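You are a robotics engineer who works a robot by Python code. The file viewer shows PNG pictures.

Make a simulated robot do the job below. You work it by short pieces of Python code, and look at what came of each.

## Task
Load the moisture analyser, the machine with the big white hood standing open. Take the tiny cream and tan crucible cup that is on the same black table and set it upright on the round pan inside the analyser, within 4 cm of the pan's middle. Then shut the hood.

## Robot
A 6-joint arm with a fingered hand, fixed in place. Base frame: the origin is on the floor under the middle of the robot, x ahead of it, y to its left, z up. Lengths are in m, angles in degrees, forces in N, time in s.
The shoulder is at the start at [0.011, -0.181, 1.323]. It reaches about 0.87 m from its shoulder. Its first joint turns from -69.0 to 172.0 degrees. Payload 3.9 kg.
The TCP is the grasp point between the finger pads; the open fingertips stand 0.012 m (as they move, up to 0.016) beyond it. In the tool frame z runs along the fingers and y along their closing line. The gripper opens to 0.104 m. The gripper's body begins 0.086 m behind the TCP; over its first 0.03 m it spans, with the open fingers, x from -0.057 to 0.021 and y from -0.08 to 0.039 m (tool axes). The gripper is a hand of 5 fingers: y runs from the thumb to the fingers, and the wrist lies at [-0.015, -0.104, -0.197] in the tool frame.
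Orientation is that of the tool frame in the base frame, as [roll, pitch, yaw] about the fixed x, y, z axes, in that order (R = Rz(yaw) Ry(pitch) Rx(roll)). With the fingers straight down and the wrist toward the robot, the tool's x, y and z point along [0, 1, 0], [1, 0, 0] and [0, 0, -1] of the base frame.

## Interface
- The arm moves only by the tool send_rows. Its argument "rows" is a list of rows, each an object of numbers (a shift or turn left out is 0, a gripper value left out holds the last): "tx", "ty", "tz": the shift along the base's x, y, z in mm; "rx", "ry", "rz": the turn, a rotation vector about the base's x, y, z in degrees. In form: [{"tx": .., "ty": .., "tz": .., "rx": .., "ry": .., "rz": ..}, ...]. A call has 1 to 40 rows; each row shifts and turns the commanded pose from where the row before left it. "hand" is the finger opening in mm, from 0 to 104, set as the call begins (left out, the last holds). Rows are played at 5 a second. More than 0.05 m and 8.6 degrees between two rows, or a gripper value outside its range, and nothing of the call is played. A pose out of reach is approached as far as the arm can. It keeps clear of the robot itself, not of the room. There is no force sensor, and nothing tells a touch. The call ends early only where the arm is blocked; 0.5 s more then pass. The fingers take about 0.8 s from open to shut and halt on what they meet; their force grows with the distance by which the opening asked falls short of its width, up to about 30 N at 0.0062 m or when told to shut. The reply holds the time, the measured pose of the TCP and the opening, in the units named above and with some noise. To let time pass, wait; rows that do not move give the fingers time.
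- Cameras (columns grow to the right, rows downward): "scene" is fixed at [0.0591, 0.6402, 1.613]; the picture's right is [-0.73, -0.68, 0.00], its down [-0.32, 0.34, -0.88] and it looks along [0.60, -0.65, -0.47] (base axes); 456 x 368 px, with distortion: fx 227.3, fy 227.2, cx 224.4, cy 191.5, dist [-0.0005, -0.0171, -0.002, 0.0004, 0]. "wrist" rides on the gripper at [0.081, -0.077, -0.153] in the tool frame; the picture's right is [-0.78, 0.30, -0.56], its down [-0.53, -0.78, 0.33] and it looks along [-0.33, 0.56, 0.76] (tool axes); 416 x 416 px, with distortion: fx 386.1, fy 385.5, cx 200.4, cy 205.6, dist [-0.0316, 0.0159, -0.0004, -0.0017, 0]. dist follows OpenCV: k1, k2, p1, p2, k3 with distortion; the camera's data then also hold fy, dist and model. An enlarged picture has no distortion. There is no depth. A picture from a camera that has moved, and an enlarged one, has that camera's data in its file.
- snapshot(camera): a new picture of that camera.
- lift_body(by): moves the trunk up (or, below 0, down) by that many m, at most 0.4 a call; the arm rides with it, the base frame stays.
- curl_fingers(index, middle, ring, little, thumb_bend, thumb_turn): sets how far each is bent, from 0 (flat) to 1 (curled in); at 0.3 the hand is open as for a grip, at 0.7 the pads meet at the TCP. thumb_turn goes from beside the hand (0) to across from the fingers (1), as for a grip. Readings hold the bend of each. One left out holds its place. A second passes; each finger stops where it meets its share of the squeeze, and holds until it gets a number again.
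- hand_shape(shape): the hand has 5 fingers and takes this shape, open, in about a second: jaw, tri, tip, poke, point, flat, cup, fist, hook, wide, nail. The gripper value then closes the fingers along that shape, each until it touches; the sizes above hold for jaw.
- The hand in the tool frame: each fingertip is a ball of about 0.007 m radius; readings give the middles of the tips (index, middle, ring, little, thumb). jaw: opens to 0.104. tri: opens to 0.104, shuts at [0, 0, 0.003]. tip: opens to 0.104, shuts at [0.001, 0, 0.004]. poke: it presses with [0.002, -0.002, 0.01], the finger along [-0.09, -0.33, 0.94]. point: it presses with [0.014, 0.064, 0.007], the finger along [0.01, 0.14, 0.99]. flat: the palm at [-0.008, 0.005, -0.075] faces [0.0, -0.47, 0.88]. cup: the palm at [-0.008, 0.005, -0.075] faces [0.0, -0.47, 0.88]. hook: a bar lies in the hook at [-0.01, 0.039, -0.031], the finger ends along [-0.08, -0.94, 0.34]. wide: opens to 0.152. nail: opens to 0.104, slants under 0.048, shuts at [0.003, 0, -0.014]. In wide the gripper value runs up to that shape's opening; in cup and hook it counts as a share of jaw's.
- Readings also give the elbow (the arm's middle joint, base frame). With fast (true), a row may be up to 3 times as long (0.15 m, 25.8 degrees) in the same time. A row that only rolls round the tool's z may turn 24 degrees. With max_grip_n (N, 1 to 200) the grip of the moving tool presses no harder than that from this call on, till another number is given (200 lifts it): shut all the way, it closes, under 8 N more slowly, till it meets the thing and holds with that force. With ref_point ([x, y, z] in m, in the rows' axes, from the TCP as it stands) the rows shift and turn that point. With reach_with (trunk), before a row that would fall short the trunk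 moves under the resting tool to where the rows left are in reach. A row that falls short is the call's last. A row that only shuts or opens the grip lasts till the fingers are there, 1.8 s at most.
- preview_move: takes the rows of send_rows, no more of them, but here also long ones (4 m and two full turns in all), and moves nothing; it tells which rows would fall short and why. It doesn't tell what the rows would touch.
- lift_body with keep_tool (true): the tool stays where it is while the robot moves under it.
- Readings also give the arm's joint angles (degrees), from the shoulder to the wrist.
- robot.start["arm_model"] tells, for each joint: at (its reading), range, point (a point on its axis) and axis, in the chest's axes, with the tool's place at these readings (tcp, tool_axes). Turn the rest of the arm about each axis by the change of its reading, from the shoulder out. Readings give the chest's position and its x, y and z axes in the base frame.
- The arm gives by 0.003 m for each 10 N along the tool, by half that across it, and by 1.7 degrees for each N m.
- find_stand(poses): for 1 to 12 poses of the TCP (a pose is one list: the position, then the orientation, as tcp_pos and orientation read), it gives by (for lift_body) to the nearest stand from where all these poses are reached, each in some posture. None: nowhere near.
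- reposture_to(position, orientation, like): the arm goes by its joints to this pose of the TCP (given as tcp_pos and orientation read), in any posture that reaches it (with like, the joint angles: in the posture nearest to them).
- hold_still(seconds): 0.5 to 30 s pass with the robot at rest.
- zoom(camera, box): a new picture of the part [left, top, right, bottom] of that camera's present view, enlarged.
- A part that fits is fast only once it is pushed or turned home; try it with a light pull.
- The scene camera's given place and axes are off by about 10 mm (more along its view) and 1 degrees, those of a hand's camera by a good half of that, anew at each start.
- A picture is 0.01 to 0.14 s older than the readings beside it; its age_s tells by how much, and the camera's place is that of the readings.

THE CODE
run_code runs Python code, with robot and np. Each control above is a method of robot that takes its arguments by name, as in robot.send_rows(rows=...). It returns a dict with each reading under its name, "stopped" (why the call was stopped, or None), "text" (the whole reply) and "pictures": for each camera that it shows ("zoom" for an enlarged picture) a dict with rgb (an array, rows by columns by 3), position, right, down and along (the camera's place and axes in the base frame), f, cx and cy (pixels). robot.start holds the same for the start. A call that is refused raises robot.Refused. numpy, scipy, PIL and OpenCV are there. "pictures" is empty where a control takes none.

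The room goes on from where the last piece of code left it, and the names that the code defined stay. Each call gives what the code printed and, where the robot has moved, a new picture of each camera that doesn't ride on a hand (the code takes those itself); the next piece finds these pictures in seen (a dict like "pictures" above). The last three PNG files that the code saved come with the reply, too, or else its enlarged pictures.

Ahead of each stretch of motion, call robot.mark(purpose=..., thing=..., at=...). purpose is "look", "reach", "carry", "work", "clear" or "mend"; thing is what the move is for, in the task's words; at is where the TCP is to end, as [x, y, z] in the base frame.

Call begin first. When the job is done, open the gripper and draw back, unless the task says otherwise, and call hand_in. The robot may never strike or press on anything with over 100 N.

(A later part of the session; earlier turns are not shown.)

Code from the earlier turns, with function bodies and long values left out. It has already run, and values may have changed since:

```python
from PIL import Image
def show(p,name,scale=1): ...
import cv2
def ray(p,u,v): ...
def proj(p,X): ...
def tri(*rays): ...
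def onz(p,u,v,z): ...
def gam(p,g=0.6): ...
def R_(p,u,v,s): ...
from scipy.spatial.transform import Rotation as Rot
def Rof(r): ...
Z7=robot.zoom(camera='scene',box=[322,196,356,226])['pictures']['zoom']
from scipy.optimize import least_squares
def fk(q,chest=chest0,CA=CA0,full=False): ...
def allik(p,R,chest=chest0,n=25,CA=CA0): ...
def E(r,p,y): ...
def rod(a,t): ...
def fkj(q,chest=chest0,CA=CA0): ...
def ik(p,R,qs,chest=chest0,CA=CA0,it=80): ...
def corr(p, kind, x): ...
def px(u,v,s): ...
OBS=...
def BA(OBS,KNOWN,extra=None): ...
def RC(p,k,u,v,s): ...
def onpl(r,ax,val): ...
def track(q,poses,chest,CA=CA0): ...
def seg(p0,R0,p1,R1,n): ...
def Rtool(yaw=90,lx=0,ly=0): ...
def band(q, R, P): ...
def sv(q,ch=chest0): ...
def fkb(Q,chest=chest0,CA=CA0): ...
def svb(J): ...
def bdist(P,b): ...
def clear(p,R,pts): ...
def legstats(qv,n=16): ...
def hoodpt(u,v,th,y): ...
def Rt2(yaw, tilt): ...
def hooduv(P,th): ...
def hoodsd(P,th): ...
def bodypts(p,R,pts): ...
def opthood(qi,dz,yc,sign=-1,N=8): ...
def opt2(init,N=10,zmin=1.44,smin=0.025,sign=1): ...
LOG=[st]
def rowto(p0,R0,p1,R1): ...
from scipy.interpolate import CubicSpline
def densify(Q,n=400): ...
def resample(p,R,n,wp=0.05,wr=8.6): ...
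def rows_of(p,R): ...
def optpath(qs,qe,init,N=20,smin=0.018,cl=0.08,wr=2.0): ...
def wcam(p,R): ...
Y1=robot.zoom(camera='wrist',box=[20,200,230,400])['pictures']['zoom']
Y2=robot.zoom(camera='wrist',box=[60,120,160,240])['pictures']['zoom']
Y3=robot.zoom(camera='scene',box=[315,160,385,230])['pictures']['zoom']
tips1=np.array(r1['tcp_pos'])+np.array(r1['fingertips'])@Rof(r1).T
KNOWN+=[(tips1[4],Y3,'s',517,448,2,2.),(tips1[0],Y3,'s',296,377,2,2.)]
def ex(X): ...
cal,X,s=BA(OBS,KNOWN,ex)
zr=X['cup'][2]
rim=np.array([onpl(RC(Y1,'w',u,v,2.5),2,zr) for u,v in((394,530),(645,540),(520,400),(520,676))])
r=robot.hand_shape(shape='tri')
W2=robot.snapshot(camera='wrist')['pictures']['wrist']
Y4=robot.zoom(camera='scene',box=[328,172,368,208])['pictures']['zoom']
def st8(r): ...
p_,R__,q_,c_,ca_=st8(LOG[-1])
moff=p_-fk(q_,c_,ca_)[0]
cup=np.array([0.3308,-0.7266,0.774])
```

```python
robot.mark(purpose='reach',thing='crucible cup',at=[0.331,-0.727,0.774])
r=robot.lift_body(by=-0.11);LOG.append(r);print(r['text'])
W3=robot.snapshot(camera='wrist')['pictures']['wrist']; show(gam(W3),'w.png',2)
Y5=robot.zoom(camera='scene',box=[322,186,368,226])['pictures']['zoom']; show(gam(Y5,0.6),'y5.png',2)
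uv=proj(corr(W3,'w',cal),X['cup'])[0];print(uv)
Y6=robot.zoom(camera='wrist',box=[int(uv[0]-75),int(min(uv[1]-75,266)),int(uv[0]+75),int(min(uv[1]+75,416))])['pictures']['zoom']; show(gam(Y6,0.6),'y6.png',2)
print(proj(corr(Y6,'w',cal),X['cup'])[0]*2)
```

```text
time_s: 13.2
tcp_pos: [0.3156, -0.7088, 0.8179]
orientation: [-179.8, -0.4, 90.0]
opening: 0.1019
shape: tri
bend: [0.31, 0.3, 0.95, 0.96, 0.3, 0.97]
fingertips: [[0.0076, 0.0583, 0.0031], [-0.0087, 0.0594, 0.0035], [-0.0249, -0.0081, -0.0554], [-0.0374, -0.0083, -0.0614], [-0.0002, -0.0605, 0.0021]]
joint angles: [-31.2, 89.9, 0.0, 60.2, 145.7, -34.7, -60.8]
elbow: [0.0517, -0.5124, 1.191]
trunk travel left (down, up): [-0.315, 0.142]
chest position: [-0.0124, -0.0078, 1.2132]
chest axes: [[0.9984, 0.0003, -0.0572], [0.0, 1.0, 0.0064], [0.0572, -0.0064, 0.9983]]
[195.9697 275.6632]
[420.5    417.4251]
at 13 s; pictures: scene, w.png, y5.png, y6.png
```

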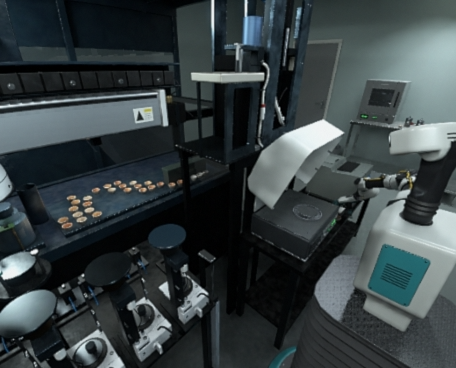

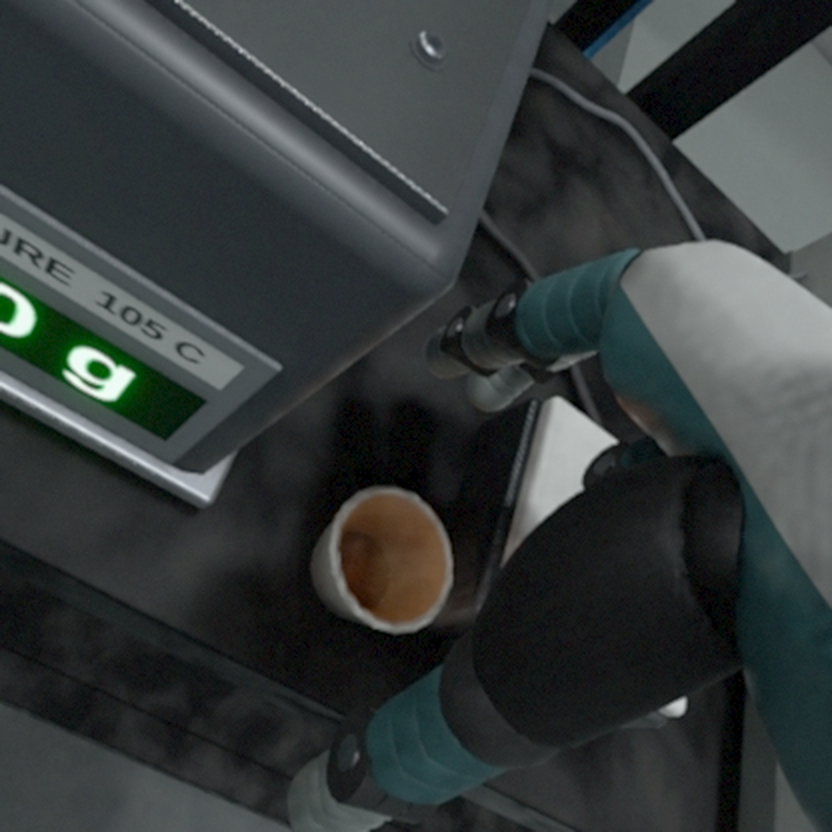

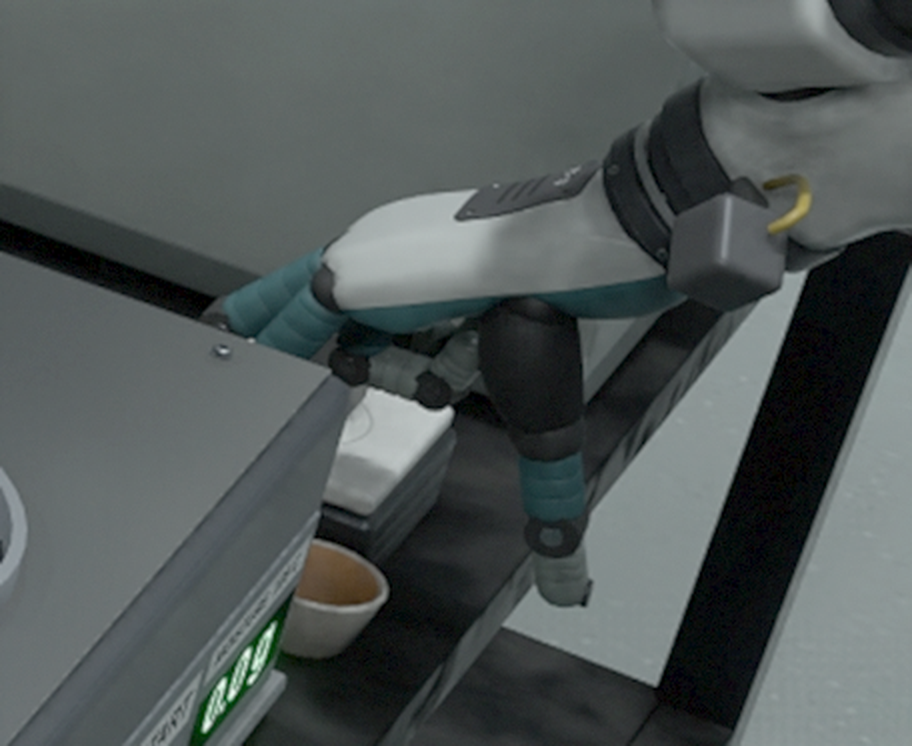

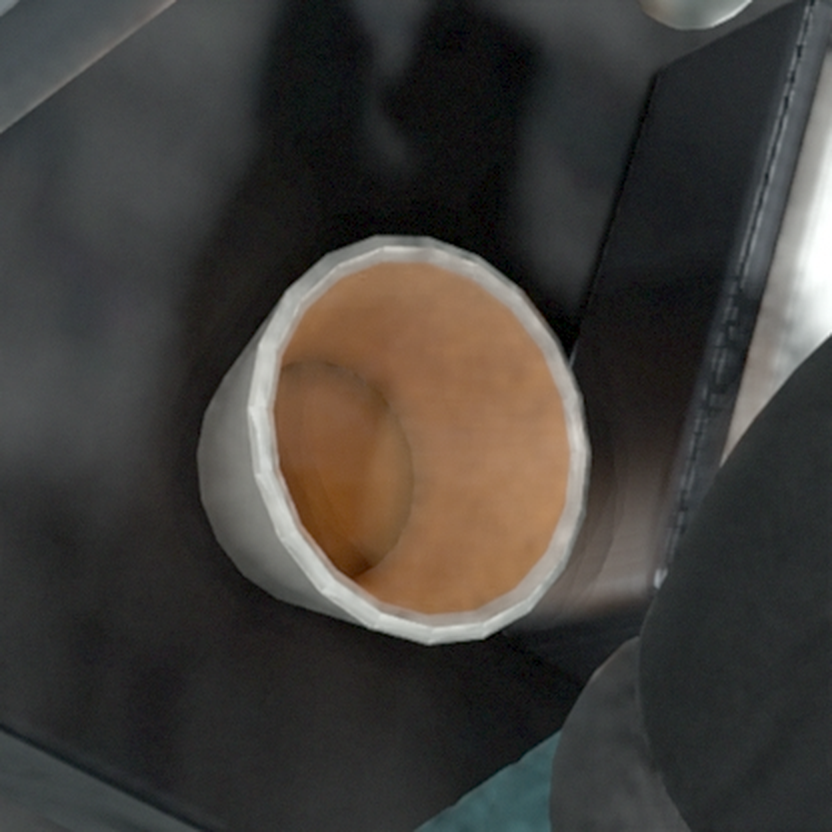

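```python
OBS['cup']=[(Z7,'s',431,520,2),(Y1,'w',519,538,2.5),(Y6,'w',420,438,2)]
OBS['sFR'].append((W3,'w',431,46,2));OBS['cFR'].append((W3,'w',447,211,2));OBS['footFR'].append((W3,'w',206,500,2))
r3=LOG[-1];tips3=np.array(r3['tcp_pos'])+np.array(r3['fingertips'])@Rof(r3).T
print(proj(corr(Y5,'s',cal),tips3[4])*2)
KNOWN+=[(tips3[4],Y5,'s',562,583,2,3.)]
cal,X,s=BA(OBS,KNOWN,ex)
print(np.degrees(cal[:3]),cal[3:6],np.degrees(cal[6:9]),cal[9:],s.cost)
for k,v in X.items(): print(k,v)
zr=X['cup'][2]
rp=np.array([onpl(RC(Y6,'w',u,v,2),2,zr) for u,v in((380,236),(432,238),(525,292),(578,390),(591,460),(572,555),(488,636),(430,644),(335,604),(255,480),(248,410),(283,295))])
ff=least_squares(lambda c:np.linalg.norm(rp[:,:2]-c[:2],axis=1)-c[2],[0.33,-0.727,0.022]);print(ff.x,ff.fun.round(4))
print('box edge',onpl(RC(Y6,'w',661,578,2),2,X['boxNearBase'][2]),onpl(RC(W3,'w',556,397,2),2,X['boxNear'][2]))
for zt in(0.745,0.75,0.755):print(zt,onpl(RC(Y6,'w',657,72,2),2,zt),onpl(RC(Y6,'w',198,470,2),2,zt))
cup=np.array([ff.x[0],ff.x[1],zr-0.003]);Rg=Rtool(92,-4)
p_,R__,q_,c_,ca_=st8(LOG[-1]);moff=p_-fk(q_,c_,ca_)[0]
q,e=ik(cup-moff,Rg,q_,c_,ca_);print(q,e,sv(q))
```

```text
[[568.6878 587.9543]]
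[-1.2581  0.1074 -1.0108] [ 0.005   0.0053 -0.0132] [-0.0605 -0.1013 -0.7387] [-0.0034  0.0034  0.0011] 17.11321828286138
pan [ 0.4291 -0.4506  0.9043]
sFL [ 0.3503 -0.2915  0.8901]
cFL [ 0.3193 -0.2477  0.889 ]
green [ 0.3125 -0.5316  0.7903]
knob [ 0.3106 -0.469   0.7907]
sRR [ 0.6183 -0.6375  0.89  ]
sRL [ 0.6065 -0.2823  0.8901]
hLowL [ 0.5331 -0.2564  0.966 ]
wcorner [ 0.3304 -0.8572  0.7811]
sFR [ 0.3609 -0.6433  0.8905]
cFR [ 0.3315 -0.6587  0.8892]
cup [ 0.3298 -0.7287  0.7743]
boxNear [ 0.3294 -0.7615  0.7869]
boxNearBase [ 0.3283 -0.7611  0.7785]
footFR [ 0.3204 -0.6729  0.763 ]
[ 0.3305 -0.7296  0.0225] [-0.0001 -0.      0.0001 -0.0003  0.0001  0.0001  0.0001 -0.     -0.0002
  0.0001 -0.      0.0001]
box edge [ 0.3284 -0.7616  0.7785] [ 0.4128 -0.7632  0.7869]
0.745 [ 0.4136 -0.7603  0.745 ] [ 0.325  -0.7178  0.745 ]
0.75 [ 0.4096 -0.7574  0.75  ] [ 0.323  -0.7158  0.75  ]
0.755 [ 0.4057 -0.7545  0.755 ] [ 0.3211 -0.7139  0.755 ]
[  2.866   67.9215   0.      49.6493 100.895  -47.4312 -55.4963] 0.0016644983048753317 -0.0329
at 13 s; pictures: none, as the robot has not moved
```

```python
def cmd_from(r): return np.array(r['tcp_pos']),Rof(r)
def path_rows(way,step=0.02,rstep=5.):
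    rows=[]
    for (p0,R0),(p1,R1) in zip(way[:-1],way[1:]):
        n=max(1,int(np.ceil(max(np.linalg.norm(np.array(p1)-p0)/step,np.degrees(Rot.from_matrix(R1@R0.T).magnitude())/rstep))))
        a=rowto(np.array(p0),R0,p1,R1);rows+=[{k:v/n for k,v in a.items()} for _ in range(n)]
    return rows
cup=np.array([0.3303,-0.7288,0.773])
p0,R0=cmd_from(LOG[-1])
rows=path_rows([(p0,R0),(cup+[0,0,0.029],Rg),(cup,Rg)],step=0.008)
pre=robot.preview_move(rows=rows)['text'];print(len(rows),pre)
if pre.startswith('every'):
    robot.mark(purpose='reach',thing='crucible cup',at=cup.tolist())
    r=robot.send_rows(rows=rows,hand=64);LOG.append(r);print(r['text'])
    W4=robot.snapshot(camera='wrist')['pictures']['wrist']; show(gam(W4),'w.png',2)
    Y7=robot.zoom(camera='scene',box=[322,192,358,226])['pictures']['zoom']; show(gam(Y7,0.6),'y7.png',2)
```

```text
8 every row is in reach
fingertips at the last pose, as now bent (base frame): [[0.386, -0.715, 0.771], [0.388, -0.732, 0.772], [0.321, -0.746, 0.832], [0.322, -0.758, 0.839], [0.269, -0.727, 0.773]]
time_s: 15.2
tcp_pos: [0.329, -0.7275, 0.7747]
orientation: [-179.9, 3.7, 92.0]
opening: 0.0628
shape: tri
bend: [0.46, 0.45, 0.95, 0.96, 0.47, 1.0]
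fingertips: [[0.0087, 0.039, 0.0043], [-0.0092, 0.0393, 0.0043], [-0.0253, -0.0072, -0.0543], [-0.0358, -0.0078, -0.0629], [0.0001, -0.0407, 0.0026]]
joint angles: [-0.3, 69.2, 0.0, 51.9, 103.1, -45.6, -54.5]
elbow: [0.0505, -0.489, 1.0896]
joints allow a turn about the tool's z of: [10.0, -10.0]
trunk travel left (down, up): [-0.315, 0.142]
chest position: [-0.0122, -0.0079, 1.2133]
chest axes: [[0.9984, 0.0004, -0.0572], [0.0, 1.0, 0.0065], [0.0572, -0.0065, 0.9983]]
at 15 s; pictures: scene, w.png, y7.png
```

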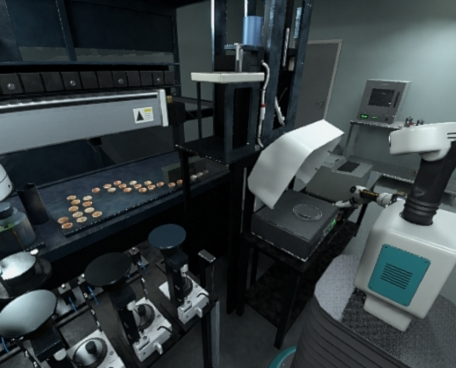

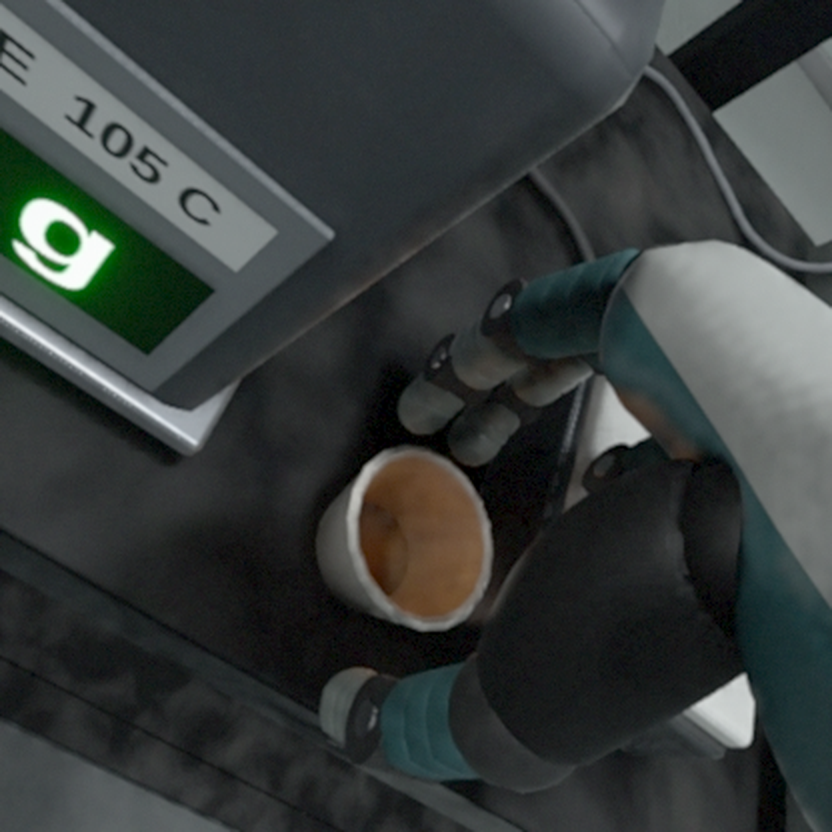

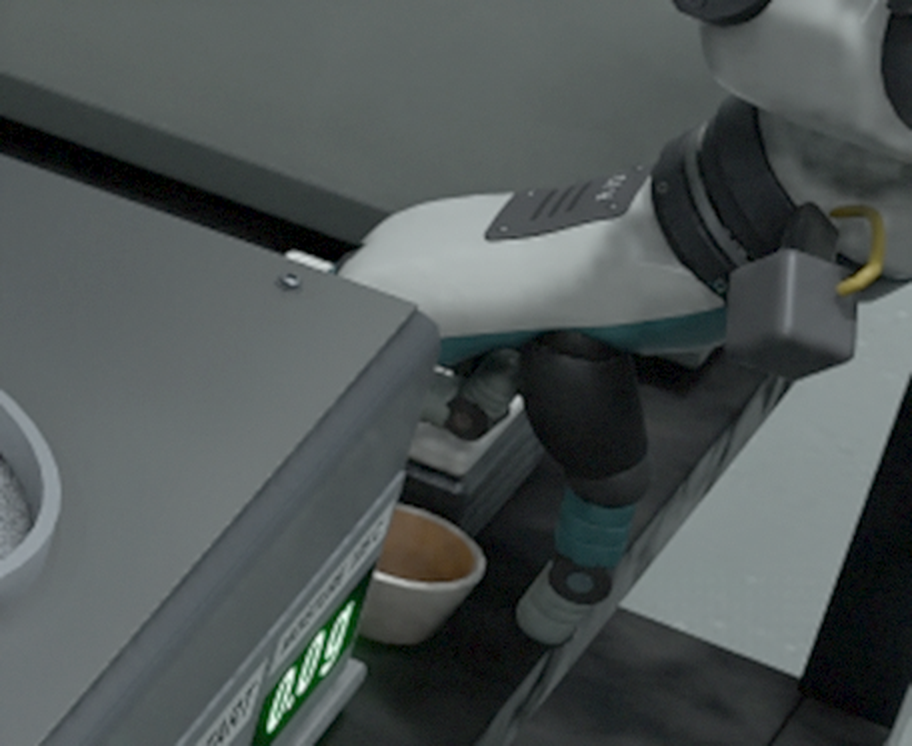

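```python
Y8=robot.zoom(camera='wrist',box=[120,180,320,380])['pictures']['zoom']
r4=LOG[-1];tips4=np.array(r4['tcp_pos'])+np.array(r4['fingertips'])@Rof(r4).T
im=np.ascontiguousarray(cv2.resize(gam(Y8,0.55)['rgb'].astype(np.uint8),None,fx=2.5,fy=2.5,interpolation=cv2.INTER_CUBIC))
c8=corr(Y8,'w',cal)
def dots(im,c,P,s,col,rad=2):
    for u,v in proj(c,P): cv2.circle(im,(int(round((u+.5)*s-.5)),int(round((v+.5)*s-.5))),rad,col,-1)
a=np.linspace(0,2*np.pi,40)
circ=lambda c,r_:np.array(c)+r_*np.stack([np.cos(a),np.sin(a),0*a],1)
dots(im,c8,circ([0.3305,-0.7296,0.7743],0.0225),2.5,(255,0,0));dots(im,c8,circ([0.3305,-0.7296,0.746],0.0135),2.5,(255,255,0))
dots(im,c8,tips4[[0,1,4]],2.5,(0,255,0),4)
for t_ in tips4[[0,1,4]]: dots(im,c8,t_+0.007*(np.outer(np.cos(a),c8['right'])+np.outer(np.sin(a),c8['down'])),2.5,(0,255,0),1)
Image.fromarray(im).save('ov.png');print(tips4)
```

```text
[[ 0.3677 -0.7177  0.7698]
 [ 0.3686 -0.7356  0.7709]
 [ 0.3227 -0.7495  0.8305]
 [ 0.3224 -0.7594  0.8398]
 [ 0.2883 -0.729   0.7722]]
at 15 s; pictures: ov.png
```

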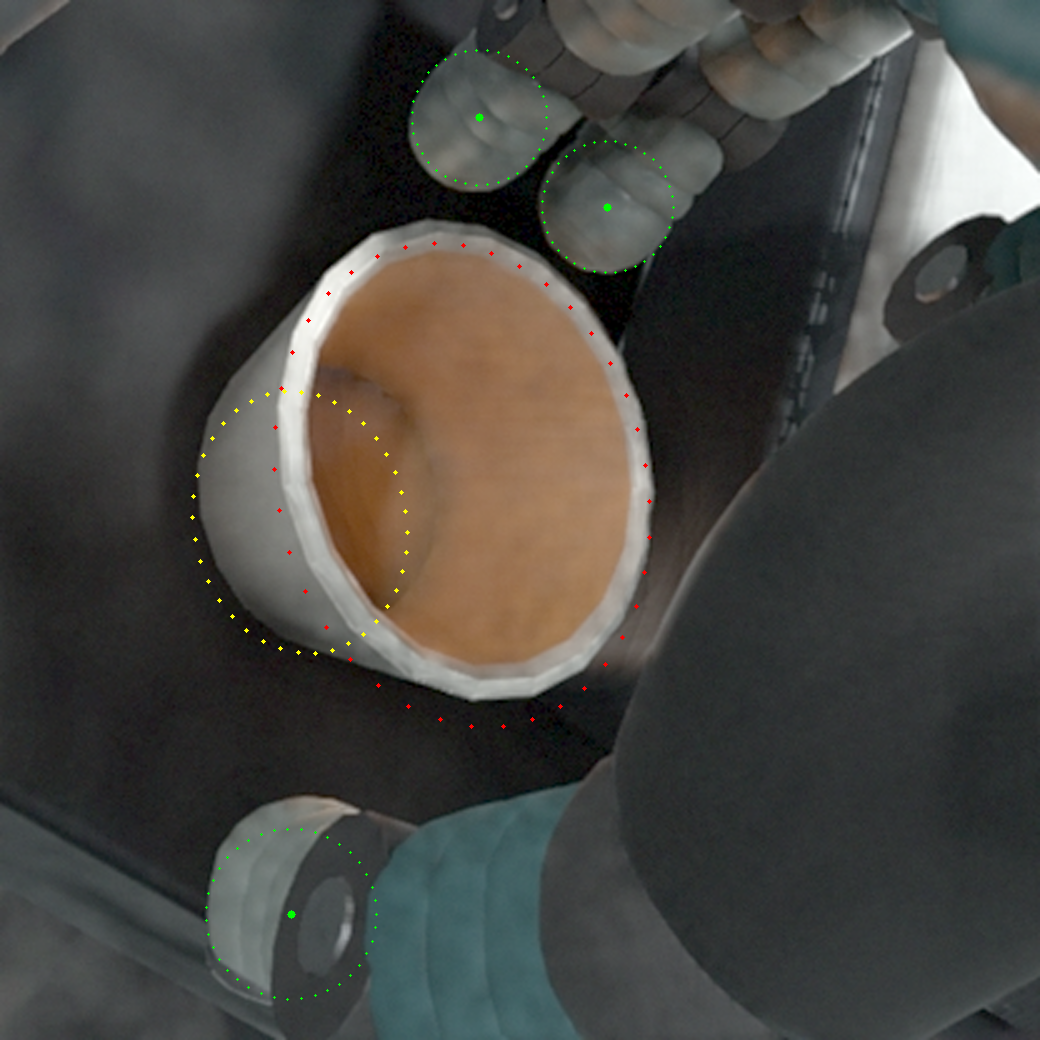

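```python
robot.mark(purpose='reach',thing='crucible cup',at=[0.3325,-0.7283,0.769])
r=robot.send_rows(rows=[dict(tx=3.5,ty=-0.8,tz=-6)]);LOG.append(r);print(r['tcp_pos'],r['fingertips'])
r=robot.send_rows(rows=[dict(tx=0)],hand=0,max_grip_n=6);LOG.append(r);print(r['text'])
W5=robot.snapshot(camera='wrist')['pictures']['wrist']; show(gam(W5),'w.png',2)
Y9=robot.zoom(camera='scene',box=[322,192,358,226])['pictures']['zoom']; show(gam(Y9,0.6),'y9.png',2)
```

```text
[0.3332, -0.7291, 0.7669] [[0.0087, 0.039, 0.0043], [-0.0092, 0.0393, 0.0043], [-0.0253, -0.0072, -0.0543], [-0.0358, -0.0078, -0.0629], [0.0001, -0.0407, 0.0026]]
time_s: 17.9
tcp_pos: [0.3332, -0.7292, 0.7669]
orientation: [-179.9, 3.8, 92.0]
opening: 0.031
shape: tri
bend: [0.6, 0.6, 0.97, 0.99, 0.57, 1.0]
fingertips: [[0.009, 0.0197, 0.0033], [-0.0086, 0.0193, 0.0036], [-0.0241, -0.0074, -0.0584], [-0.0361, -0.0082, -0.0652], [0.0001, -0.0247, 0.0027]]
joint angles: [4.0, 66.9, 0.0, 49.0, 99.6, -47.4, -55.7]
elbow: [0.0543, -0.4859, 1.0798]
joints allow a turn about the tool's z of: [10.0, 0.0]
trunk travel left (down, up): [-0.315, 0.142]
chest position: [-0.0122, -0.008, 1.2133]
chest axes: [[0.9984, 0.0004, -0.0573], [0.0, 1.0, 0.0065], [0.0573, -0.0065, 0.9983]]
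at 18 s; pictures: scene, w.png, y9.png
```

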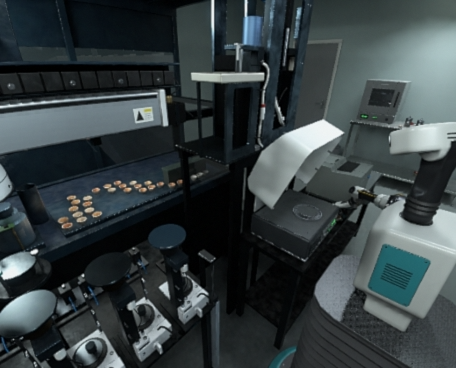

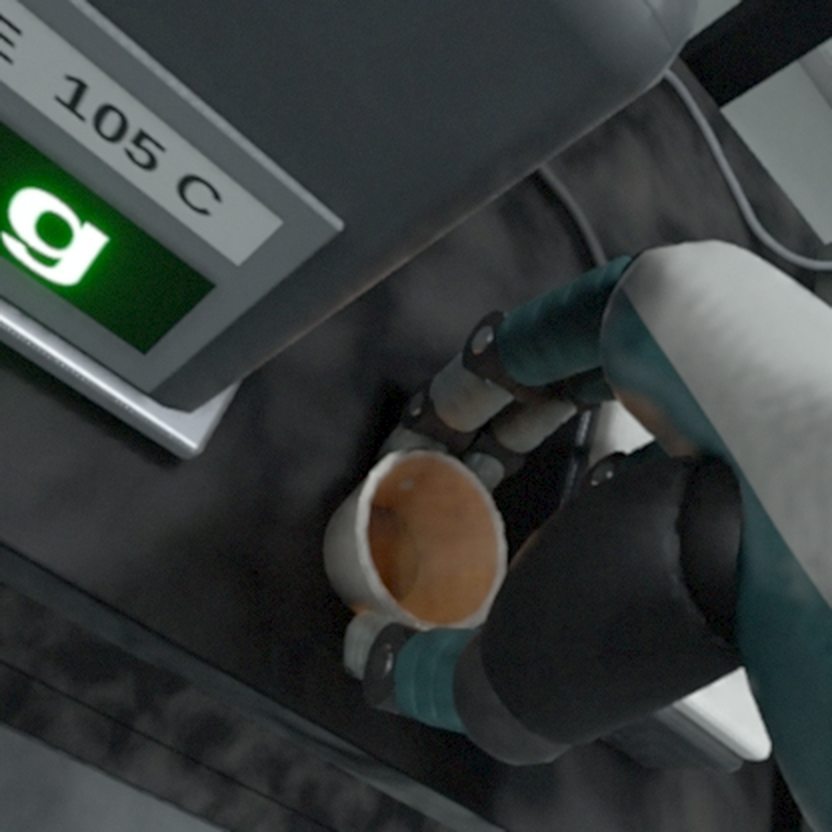

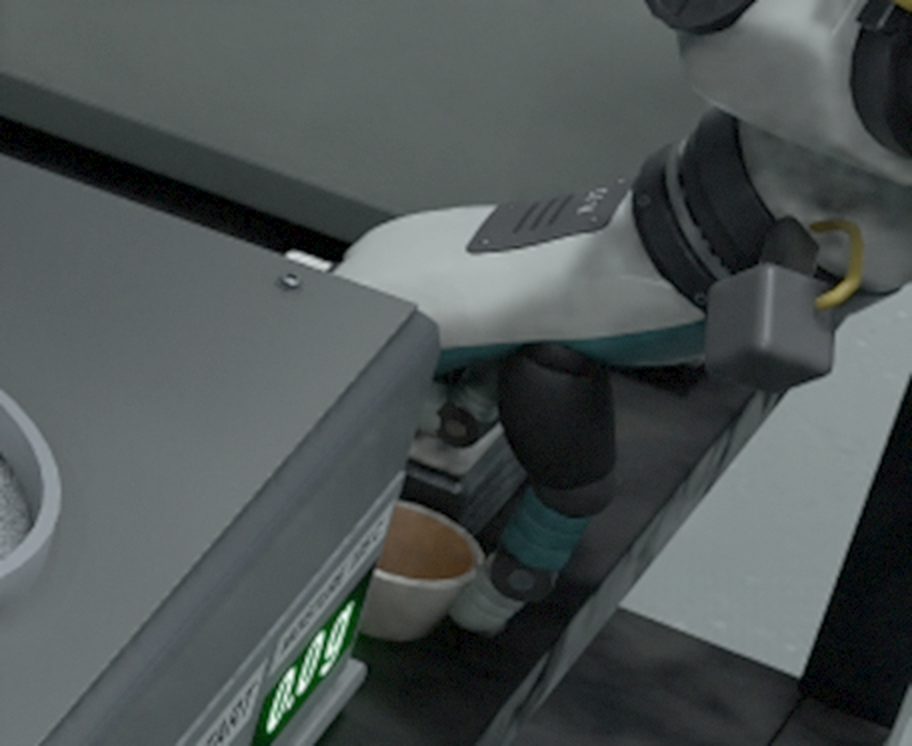

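```python
rg=LOG[-1];Pg,Rg_=cmd_from(rg)
ch=np.array(LOG[2]['chest position'])+[0,0,0.03];ca=np.array(LOG[2]['chest axes']);moff=np.array([0.0014,-0.0042,-0.0023])
def Rz(a): return Rot.from_rotvec([0,0,np.radians(a)]).as_matrix()
q,e=ik(Pg+[0,0,0.14]-moff,Rg_,rg['joint angles'],ch,ca);print(q,e,sv(q))
for dy in (0,10,20,30):
    wp=np.array([Pg+[0,0,0.14],[0.345,-0.722,0.936],[0.385,-0.665,0.945],[0.42,-0.56,0.95],[0.43,-0.46,0.947]])
    cs=CubicSpline([0,.15,.4,.7,1],wp);tt=np.linspace(0,1,30)
    o,ok=track(q,[(cs(t)-moff,Rz(dy*t)@Rg_) for t in tt],ch,ca)
    print(dy,ok,len(o),max(sv(a) for a in o),np.round(o[-1]))
robot.mark(purpose='carry',thing='crucible cup',at=[0.43,-0.45,0.927])
r=robot.lift_body(by=0.14);LOG.append(r);print(r['text'])
W6=robot.snapshot(camera='wrist')['pictures']['wrist']; show(gam(W6),'w.png',2)
Y10=robot.zoom(camera='scene',box=[318,178,368,226])['pictures']['zoom']; show(gam(Y10,0.6),'y10.png',2)
```

```text
[ 10.2162  63.3204   0.      43.2036  92.742  -51.4052 -57.7671] 0.0027949254150396443 -0.0281
0 True 30 -0.0281 [ -8.  52.   0. 106.  40. -56.  13.]
10 True 30 -0.0281 [ -8.  56.   0. 104.  51. -53.  -0.]
20 True 30 -0.0281 [ -7.  58.   0. 102.  62. -53. -15.]
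30 True 30 -0.0281 [ -3.  58.   0.  98.  72. -56. -31.]
time_s: 20.2
tcp_pos: [0.3354, -0.7289, 0.9068]
orientation: [179.8, 3.8, 92.0]
opening: 0.0292
shape: tri
bend: [0.6, 0.6, 1.0, 1.0, 0.56, 1.0]
fingertips: [[0.009, 0.0197, 0.0033], [-0.0087, 0.0197, 0.0027], [-0.0248, -0.0052, -0.0646], [-0.0368, -0.0054, -0.0713], [0.0001, -0.0247, 0.0027]]
joint angles: [9.3, 63.2, 0.0, 44.0, 93.0, -50.4, -57.5]
elbow: [0.0652, -0.4772, 1.2097]
trunk travel left (down, up): [-0.455, 0.002]
chest position: [-0.0261, -0.0094, 1.3547]
chest axes: [[1.0, 0.0, -0.0024], [0.0, 1.0, 0.0066], [0.0024, -0.0066, 1.0]]
at 20 s; pictures: scene, w.png, y10.png
```

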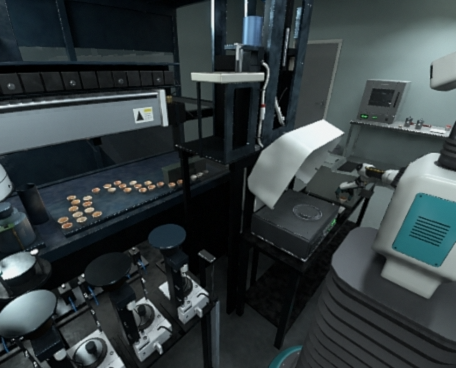

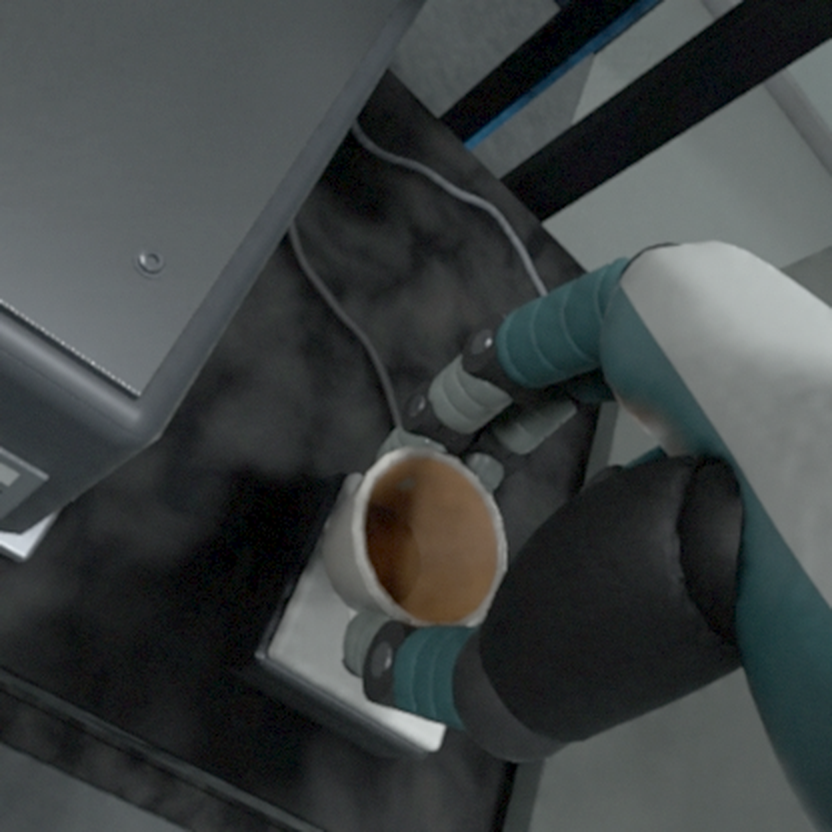

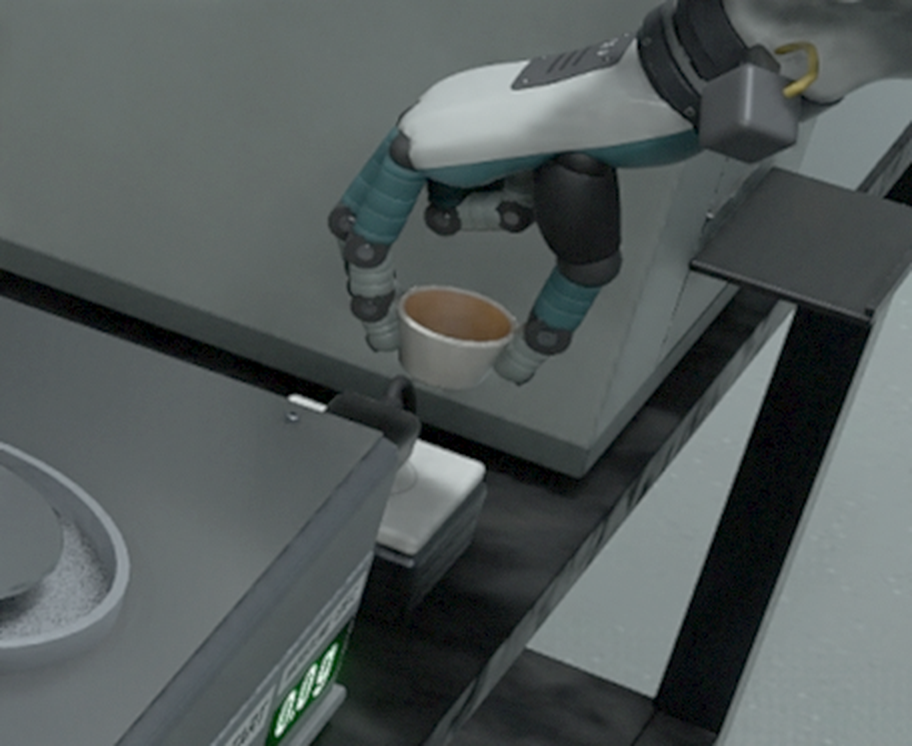

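```python
p0,R0=cmd_from(LOG[-1])
wp=np.array([p0,[0.348,-0.722,0.936],[0.387,-0.665,0.946],[0.42,-0.56,0.951],[0.431,-0.449,0.946]])
cs=CubicSpline([0,.15,.4,.7,1],wp);u=np.linspace(0,1,17);tt=0.35*u+0.65*(3*u**2-2*u**3)
P=cs(tt);Rs=np.array([Rz(15*t)@R0 for t in tt]);rows=rows_of(P,Rs)
pre=robot.preview_move(rows=rows)['text'];print(P.round(3),pre)
if pre.startswith('every'):
    robot.mark(purpose='carry',thing='crucible cup',at=[0.431,-0.449,0.927])
    r=robot.send_rows(rows=rows);LOG.append(r);print(r['text'])
    W7=robot.snapshot(camera='wrist')['pictures']['wrist']; show(gam(W7),'w.png',2)
    Y11=robot.zoom(camera='scene',box=[285,180,341,232])['pictures']['zoom']; show(gam(Y11,0.6),'y11.png',2)
```

```text
[[ 0.335 -0.729  0.907]
 [ 0.337 -0.73   0.915]
 [ 0.339 -0.729  0.924]
 [ 0.345 -0.725  0.933]
 [ 0.353 -0.716  0.94 ]
 [ 0.364 -0.702  0.944]
 [ 0.377 -0.683  0.945]
 [ 0.39  -0.66   0.946]
 [ 0.401 -0.633  0.948]
 [ 0.41  -0.604  0.949]
 [ 0.417 -0.574  0.951]
 [ 0.423 -0.545  0.951]
 [ 0.426 -0.518  0.951]
 [ 0.429 -0.494  0.951]
 [ 0.43  -0.474  0.949]
 [ 0.431 -0.459  0.947]
 [ 0.431 -0.449  0.946]] every row is in reach
fingertips at the last pose, as now bent (base frame): [[0.444, -0.432, 0.943], [0.449, -0.449, 0.946], [0.429, -0.467, 1.015], [0.432, -0.478, 1.021], [0.404, -0.453, 0.945]]
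time_s: 24.6
tcp_pos: [0.4274, -0.4452, 0.9469]
orientation: [-179.9, 4.0, 106.7]
opening: 0.0292
shape: tri
bend: [0.6, 0.6, 1.0, 1.0, 0.56, 1.0]
fingertips: [[0.009, 0.0197, 0.0033], [-0.0087, 0.0197, 0.0027], [-0.0248, -0.0052, -0.0646], [-0.0368, -0.0054, -0.0713], [0.0001, -0.0247, 0.0027]]
joint angles: [-8.9, 55.1, 0.0, 105.6, 52.9, -53.0, -5.1]
elbow: [0.01, -0.4519, 1.1612]
joints allow a turn about the tool's z of: [140.0, -80.0]
trunk travel left (down, up): [-0.455, 0.002]
chest position: [-0.0273, -0.0085, 1.3552]
chest axes: [[1.0, 0.0, -0.0025], [0.0, 1.0, 0.006], [0.0025, -0.006, 1.0]]
at 25 s; pictures: scene, w.png, y11.png
```

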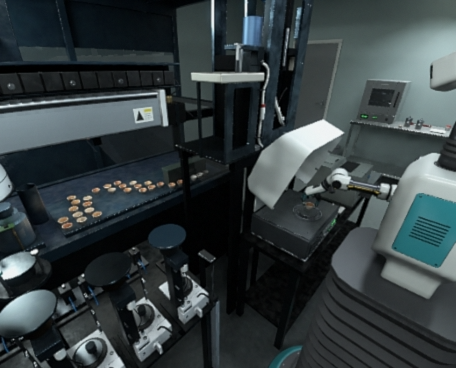

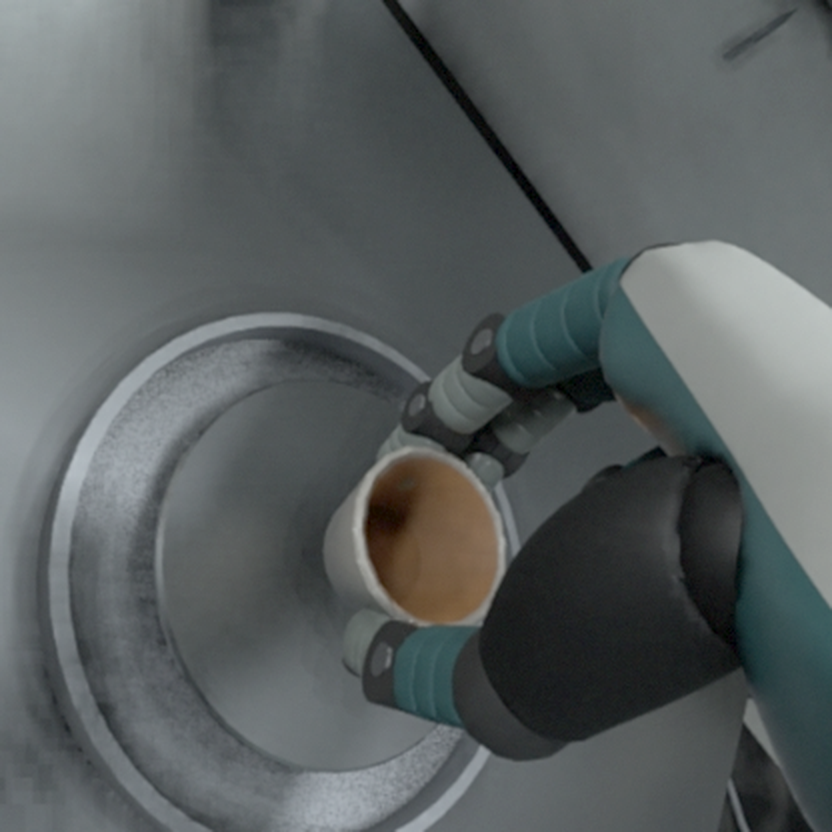

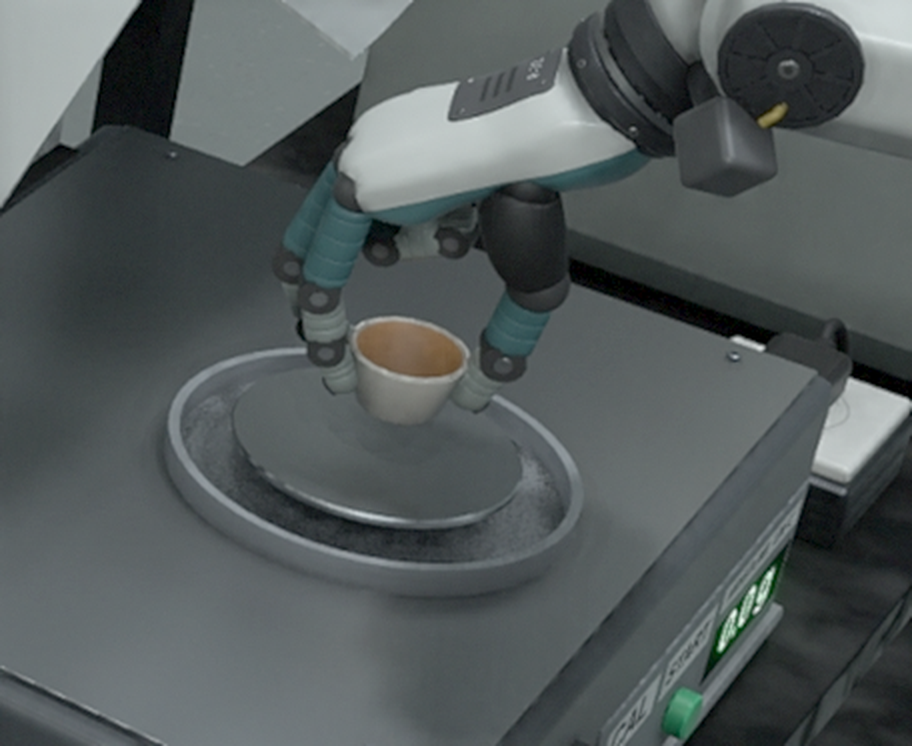

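```python
def fitcirc(obs,x0):
    def f(c):
        out=[]
        for p,k,s_,pts_ in obs:
            cc=corr(p,k,cal);curve=(proj(cc,np.array(c[:3])+c[3]*np.stack([np.cos(A_),np.sin(A_),0*A_],1))+.5)*s_-.5
            for uv in pts_:
                d=np.linalg.norm(curve-uv,axis=1);i=d.argmin();t=curve[(i+1)%len(A_)]-curve[i-1];t/=np.linalg.norm(t)
                w_=np.array(uv)-curve[i];out.append(t[0]*w_[1]-t[1]*w_[0])
        return np.array(out)
    s=least_squares(f,x0,x_scale=0.001,diff_step=1e-4);return s.x,np.abs(s.fun).max()
A_=np.linspace(0,2*np.pi,720,endpoint=False)
pc=fitcirc([(W7,'w',2,[(157,560),(170,480),(215,415),(300,380),(370,390),(175,640),(230,730),(320,771),(400,757),(435,730)]),(Y11,'s',2,[(233,422),(250,385),(300,367),(250,460),(310,498),(420,522),(490,510),(523,468),(505,432)])],[0.43,-0.449,0.906,0.06]);print('pan',pc)
cc=fitcirc([(W7,'w',2,[(354,530),(365,480),(410,447),(455,457),(490,492),(507,550),(493,605),(372,590)]),(Y11,'s',2,[(350,338),(365,320),(395,315),(440,328),(469,357),(455,376),(420,383),(375,368)])],[0.425,-0.446,0.955,0.0225]);print('cup rim',cc)
r7=LOG[-1];tips7=np.array(r7['tcp_pos'])+np.array(r7['fingertips'])@Rof(r7).T;print(tips7,proj(corr(Y11,'s',cal),tips7)*2)
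im=np.ascontiguousarray(cv2.resize(gam(Y11,0.6)['rgb'].astype(np.uint8),None,fx=2,fy=2,interpolation=cv2.INTER_CUBIC));c_=corr(Y11,'s',cal)
dots(im,c_,circ(pc[0][:3],pc[0][3]),2,(255,0,0),1);dots(im,c_,circ(cc[0][:3],cc[0][3]),2,(255,0,0),1);dots(im,c_,circ(cc[0][:3]-[0,0,.028],0.0135),2,(255,255,0),1);dots(im,c_,pc[0][:3],2,(255,0,0),3)
Image.fromarray(im).save('ov.png')
im=np.ascontiguousarray(cv2.resize(gam(W7,0.6)['rgb'].astype(np.uint8),None,fx=2,fy=2,interpolation=cv2.INTER_CUBIC));c_=corr(W7,'w',cal)
dots(im,c_,circ(pc[0][:3],pc[0][3]),2,(255,0,0),1);dots(im,c_,circ(cc[0][:3],cc[0][3]),2,(255,0,0),1);dots(im,c_,circ(cc[0][:3]-[0,0,.028],0.0135),2,(255,255,0),1);dots(im,c_,pc[0][:3],2,(255,0,0),3)
Image.fromarray(im).save('ov2.png')
```

```text
pan (array([ 0.4314, -0.4479,  0.9083,  0.0541]), np.float64(6.987363393766326))
cup rim (array([ 0.4253, -0.4444,  0.9556,  0.0225]), np.float64(6.453632695792186))
[[ 0.4438 -0.4312  0.9429]
 [ 0.4488 -0.448   0.9448]
 [ 0.4283 -0.466   1.0131]
 [ 0.4315 -0.4771  1.0206]
 [ 0.4038 -0.4524  0.9442]] [[336.998  366.8312]
 [345.7621 341.2914]
 [452.4332 191.3027]
 [461.4387 161.121 ]
 [461.156  382.7741]]
at 25 s; pictures: ov.png, ov2.png
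```

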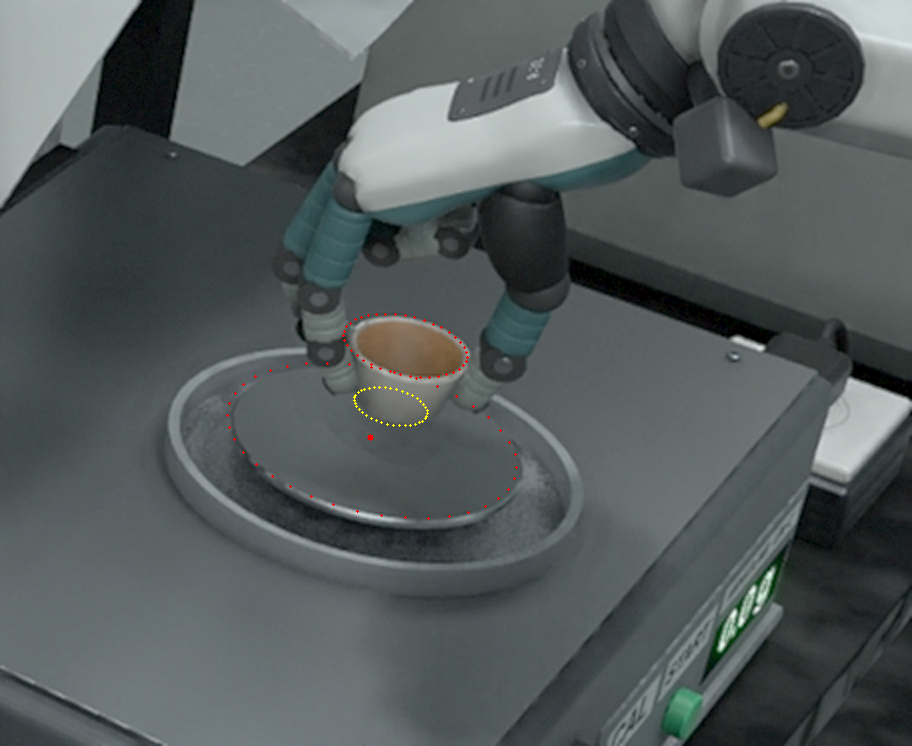

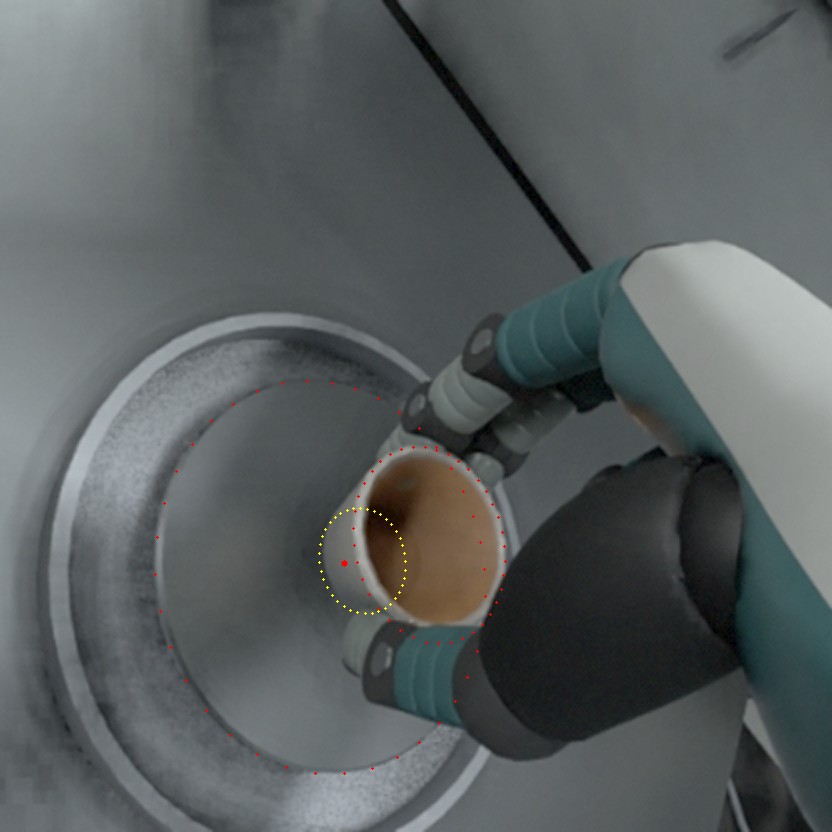

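```python
robot.mark(purpose='carry',thing='crucible cup',at=[0.4325,-0.4485,0.926])
r=robot.send_rows(rows=[dict(tx=3,ty=-2,tz=-7),dict(tx=2,ty=-1.2,tz=-6),dict(tz=-4.5),dict(tz=-3)]);LOG.append(r);print(r['text'])
W8=robot.snapshot(camera='wrist')['pictures']['wrist']; show(gam(W8),'w.png',2)
Y12=robot.zoom(camera='scene',box=[285,180,341,232])['pictures']['zoom']; show(gam(Y12,0.6),'y12.png',2)
Y13=robot.zoom(camera='wrist',box=[130,200,290,360])['pictures']['zoom']; show(gam(Y13,0.7),'y13.png',2)
```

```text
time_s: 25.8
tcp_pos: [0.4324, -0.4484, 0.9267]
orientation: [-179.8, 4.0, 106.8]
opening: 0.0292
shape: tri
bend: [0.6, 0.6, 1.0, 1.0, 0.56, 1.0]
fingertips: [[0.009, 0.0197, 0.0033], [-0.0087, 0.0197, 0.0027], [-0.0248, -0.0052, -0.0646], [-0.0368, -0.0054, -0.0713], [0.0001, -0.0247, 0.0027]]
joint angles: [-6.3, 50.7, 0.0, 101.6, 51.9, -54.0, -9.9]
elbow: [0.0172, -0.4379, 1.1391]
joints allow a turn about the tool's z of: [150.0, -90.0]
trunk travel left (down, up): [-0.455, 0.002]
chest position: [-0.0272, -0.0085, 1.3552]
chest axes: [[1.0, 0.0, -0.0026], [0.0, 1.0, 0.006], [0.0026, -0.006, 1.0]]
at 26 s; pictures: scene, w.png, y12.png, y13.png
```

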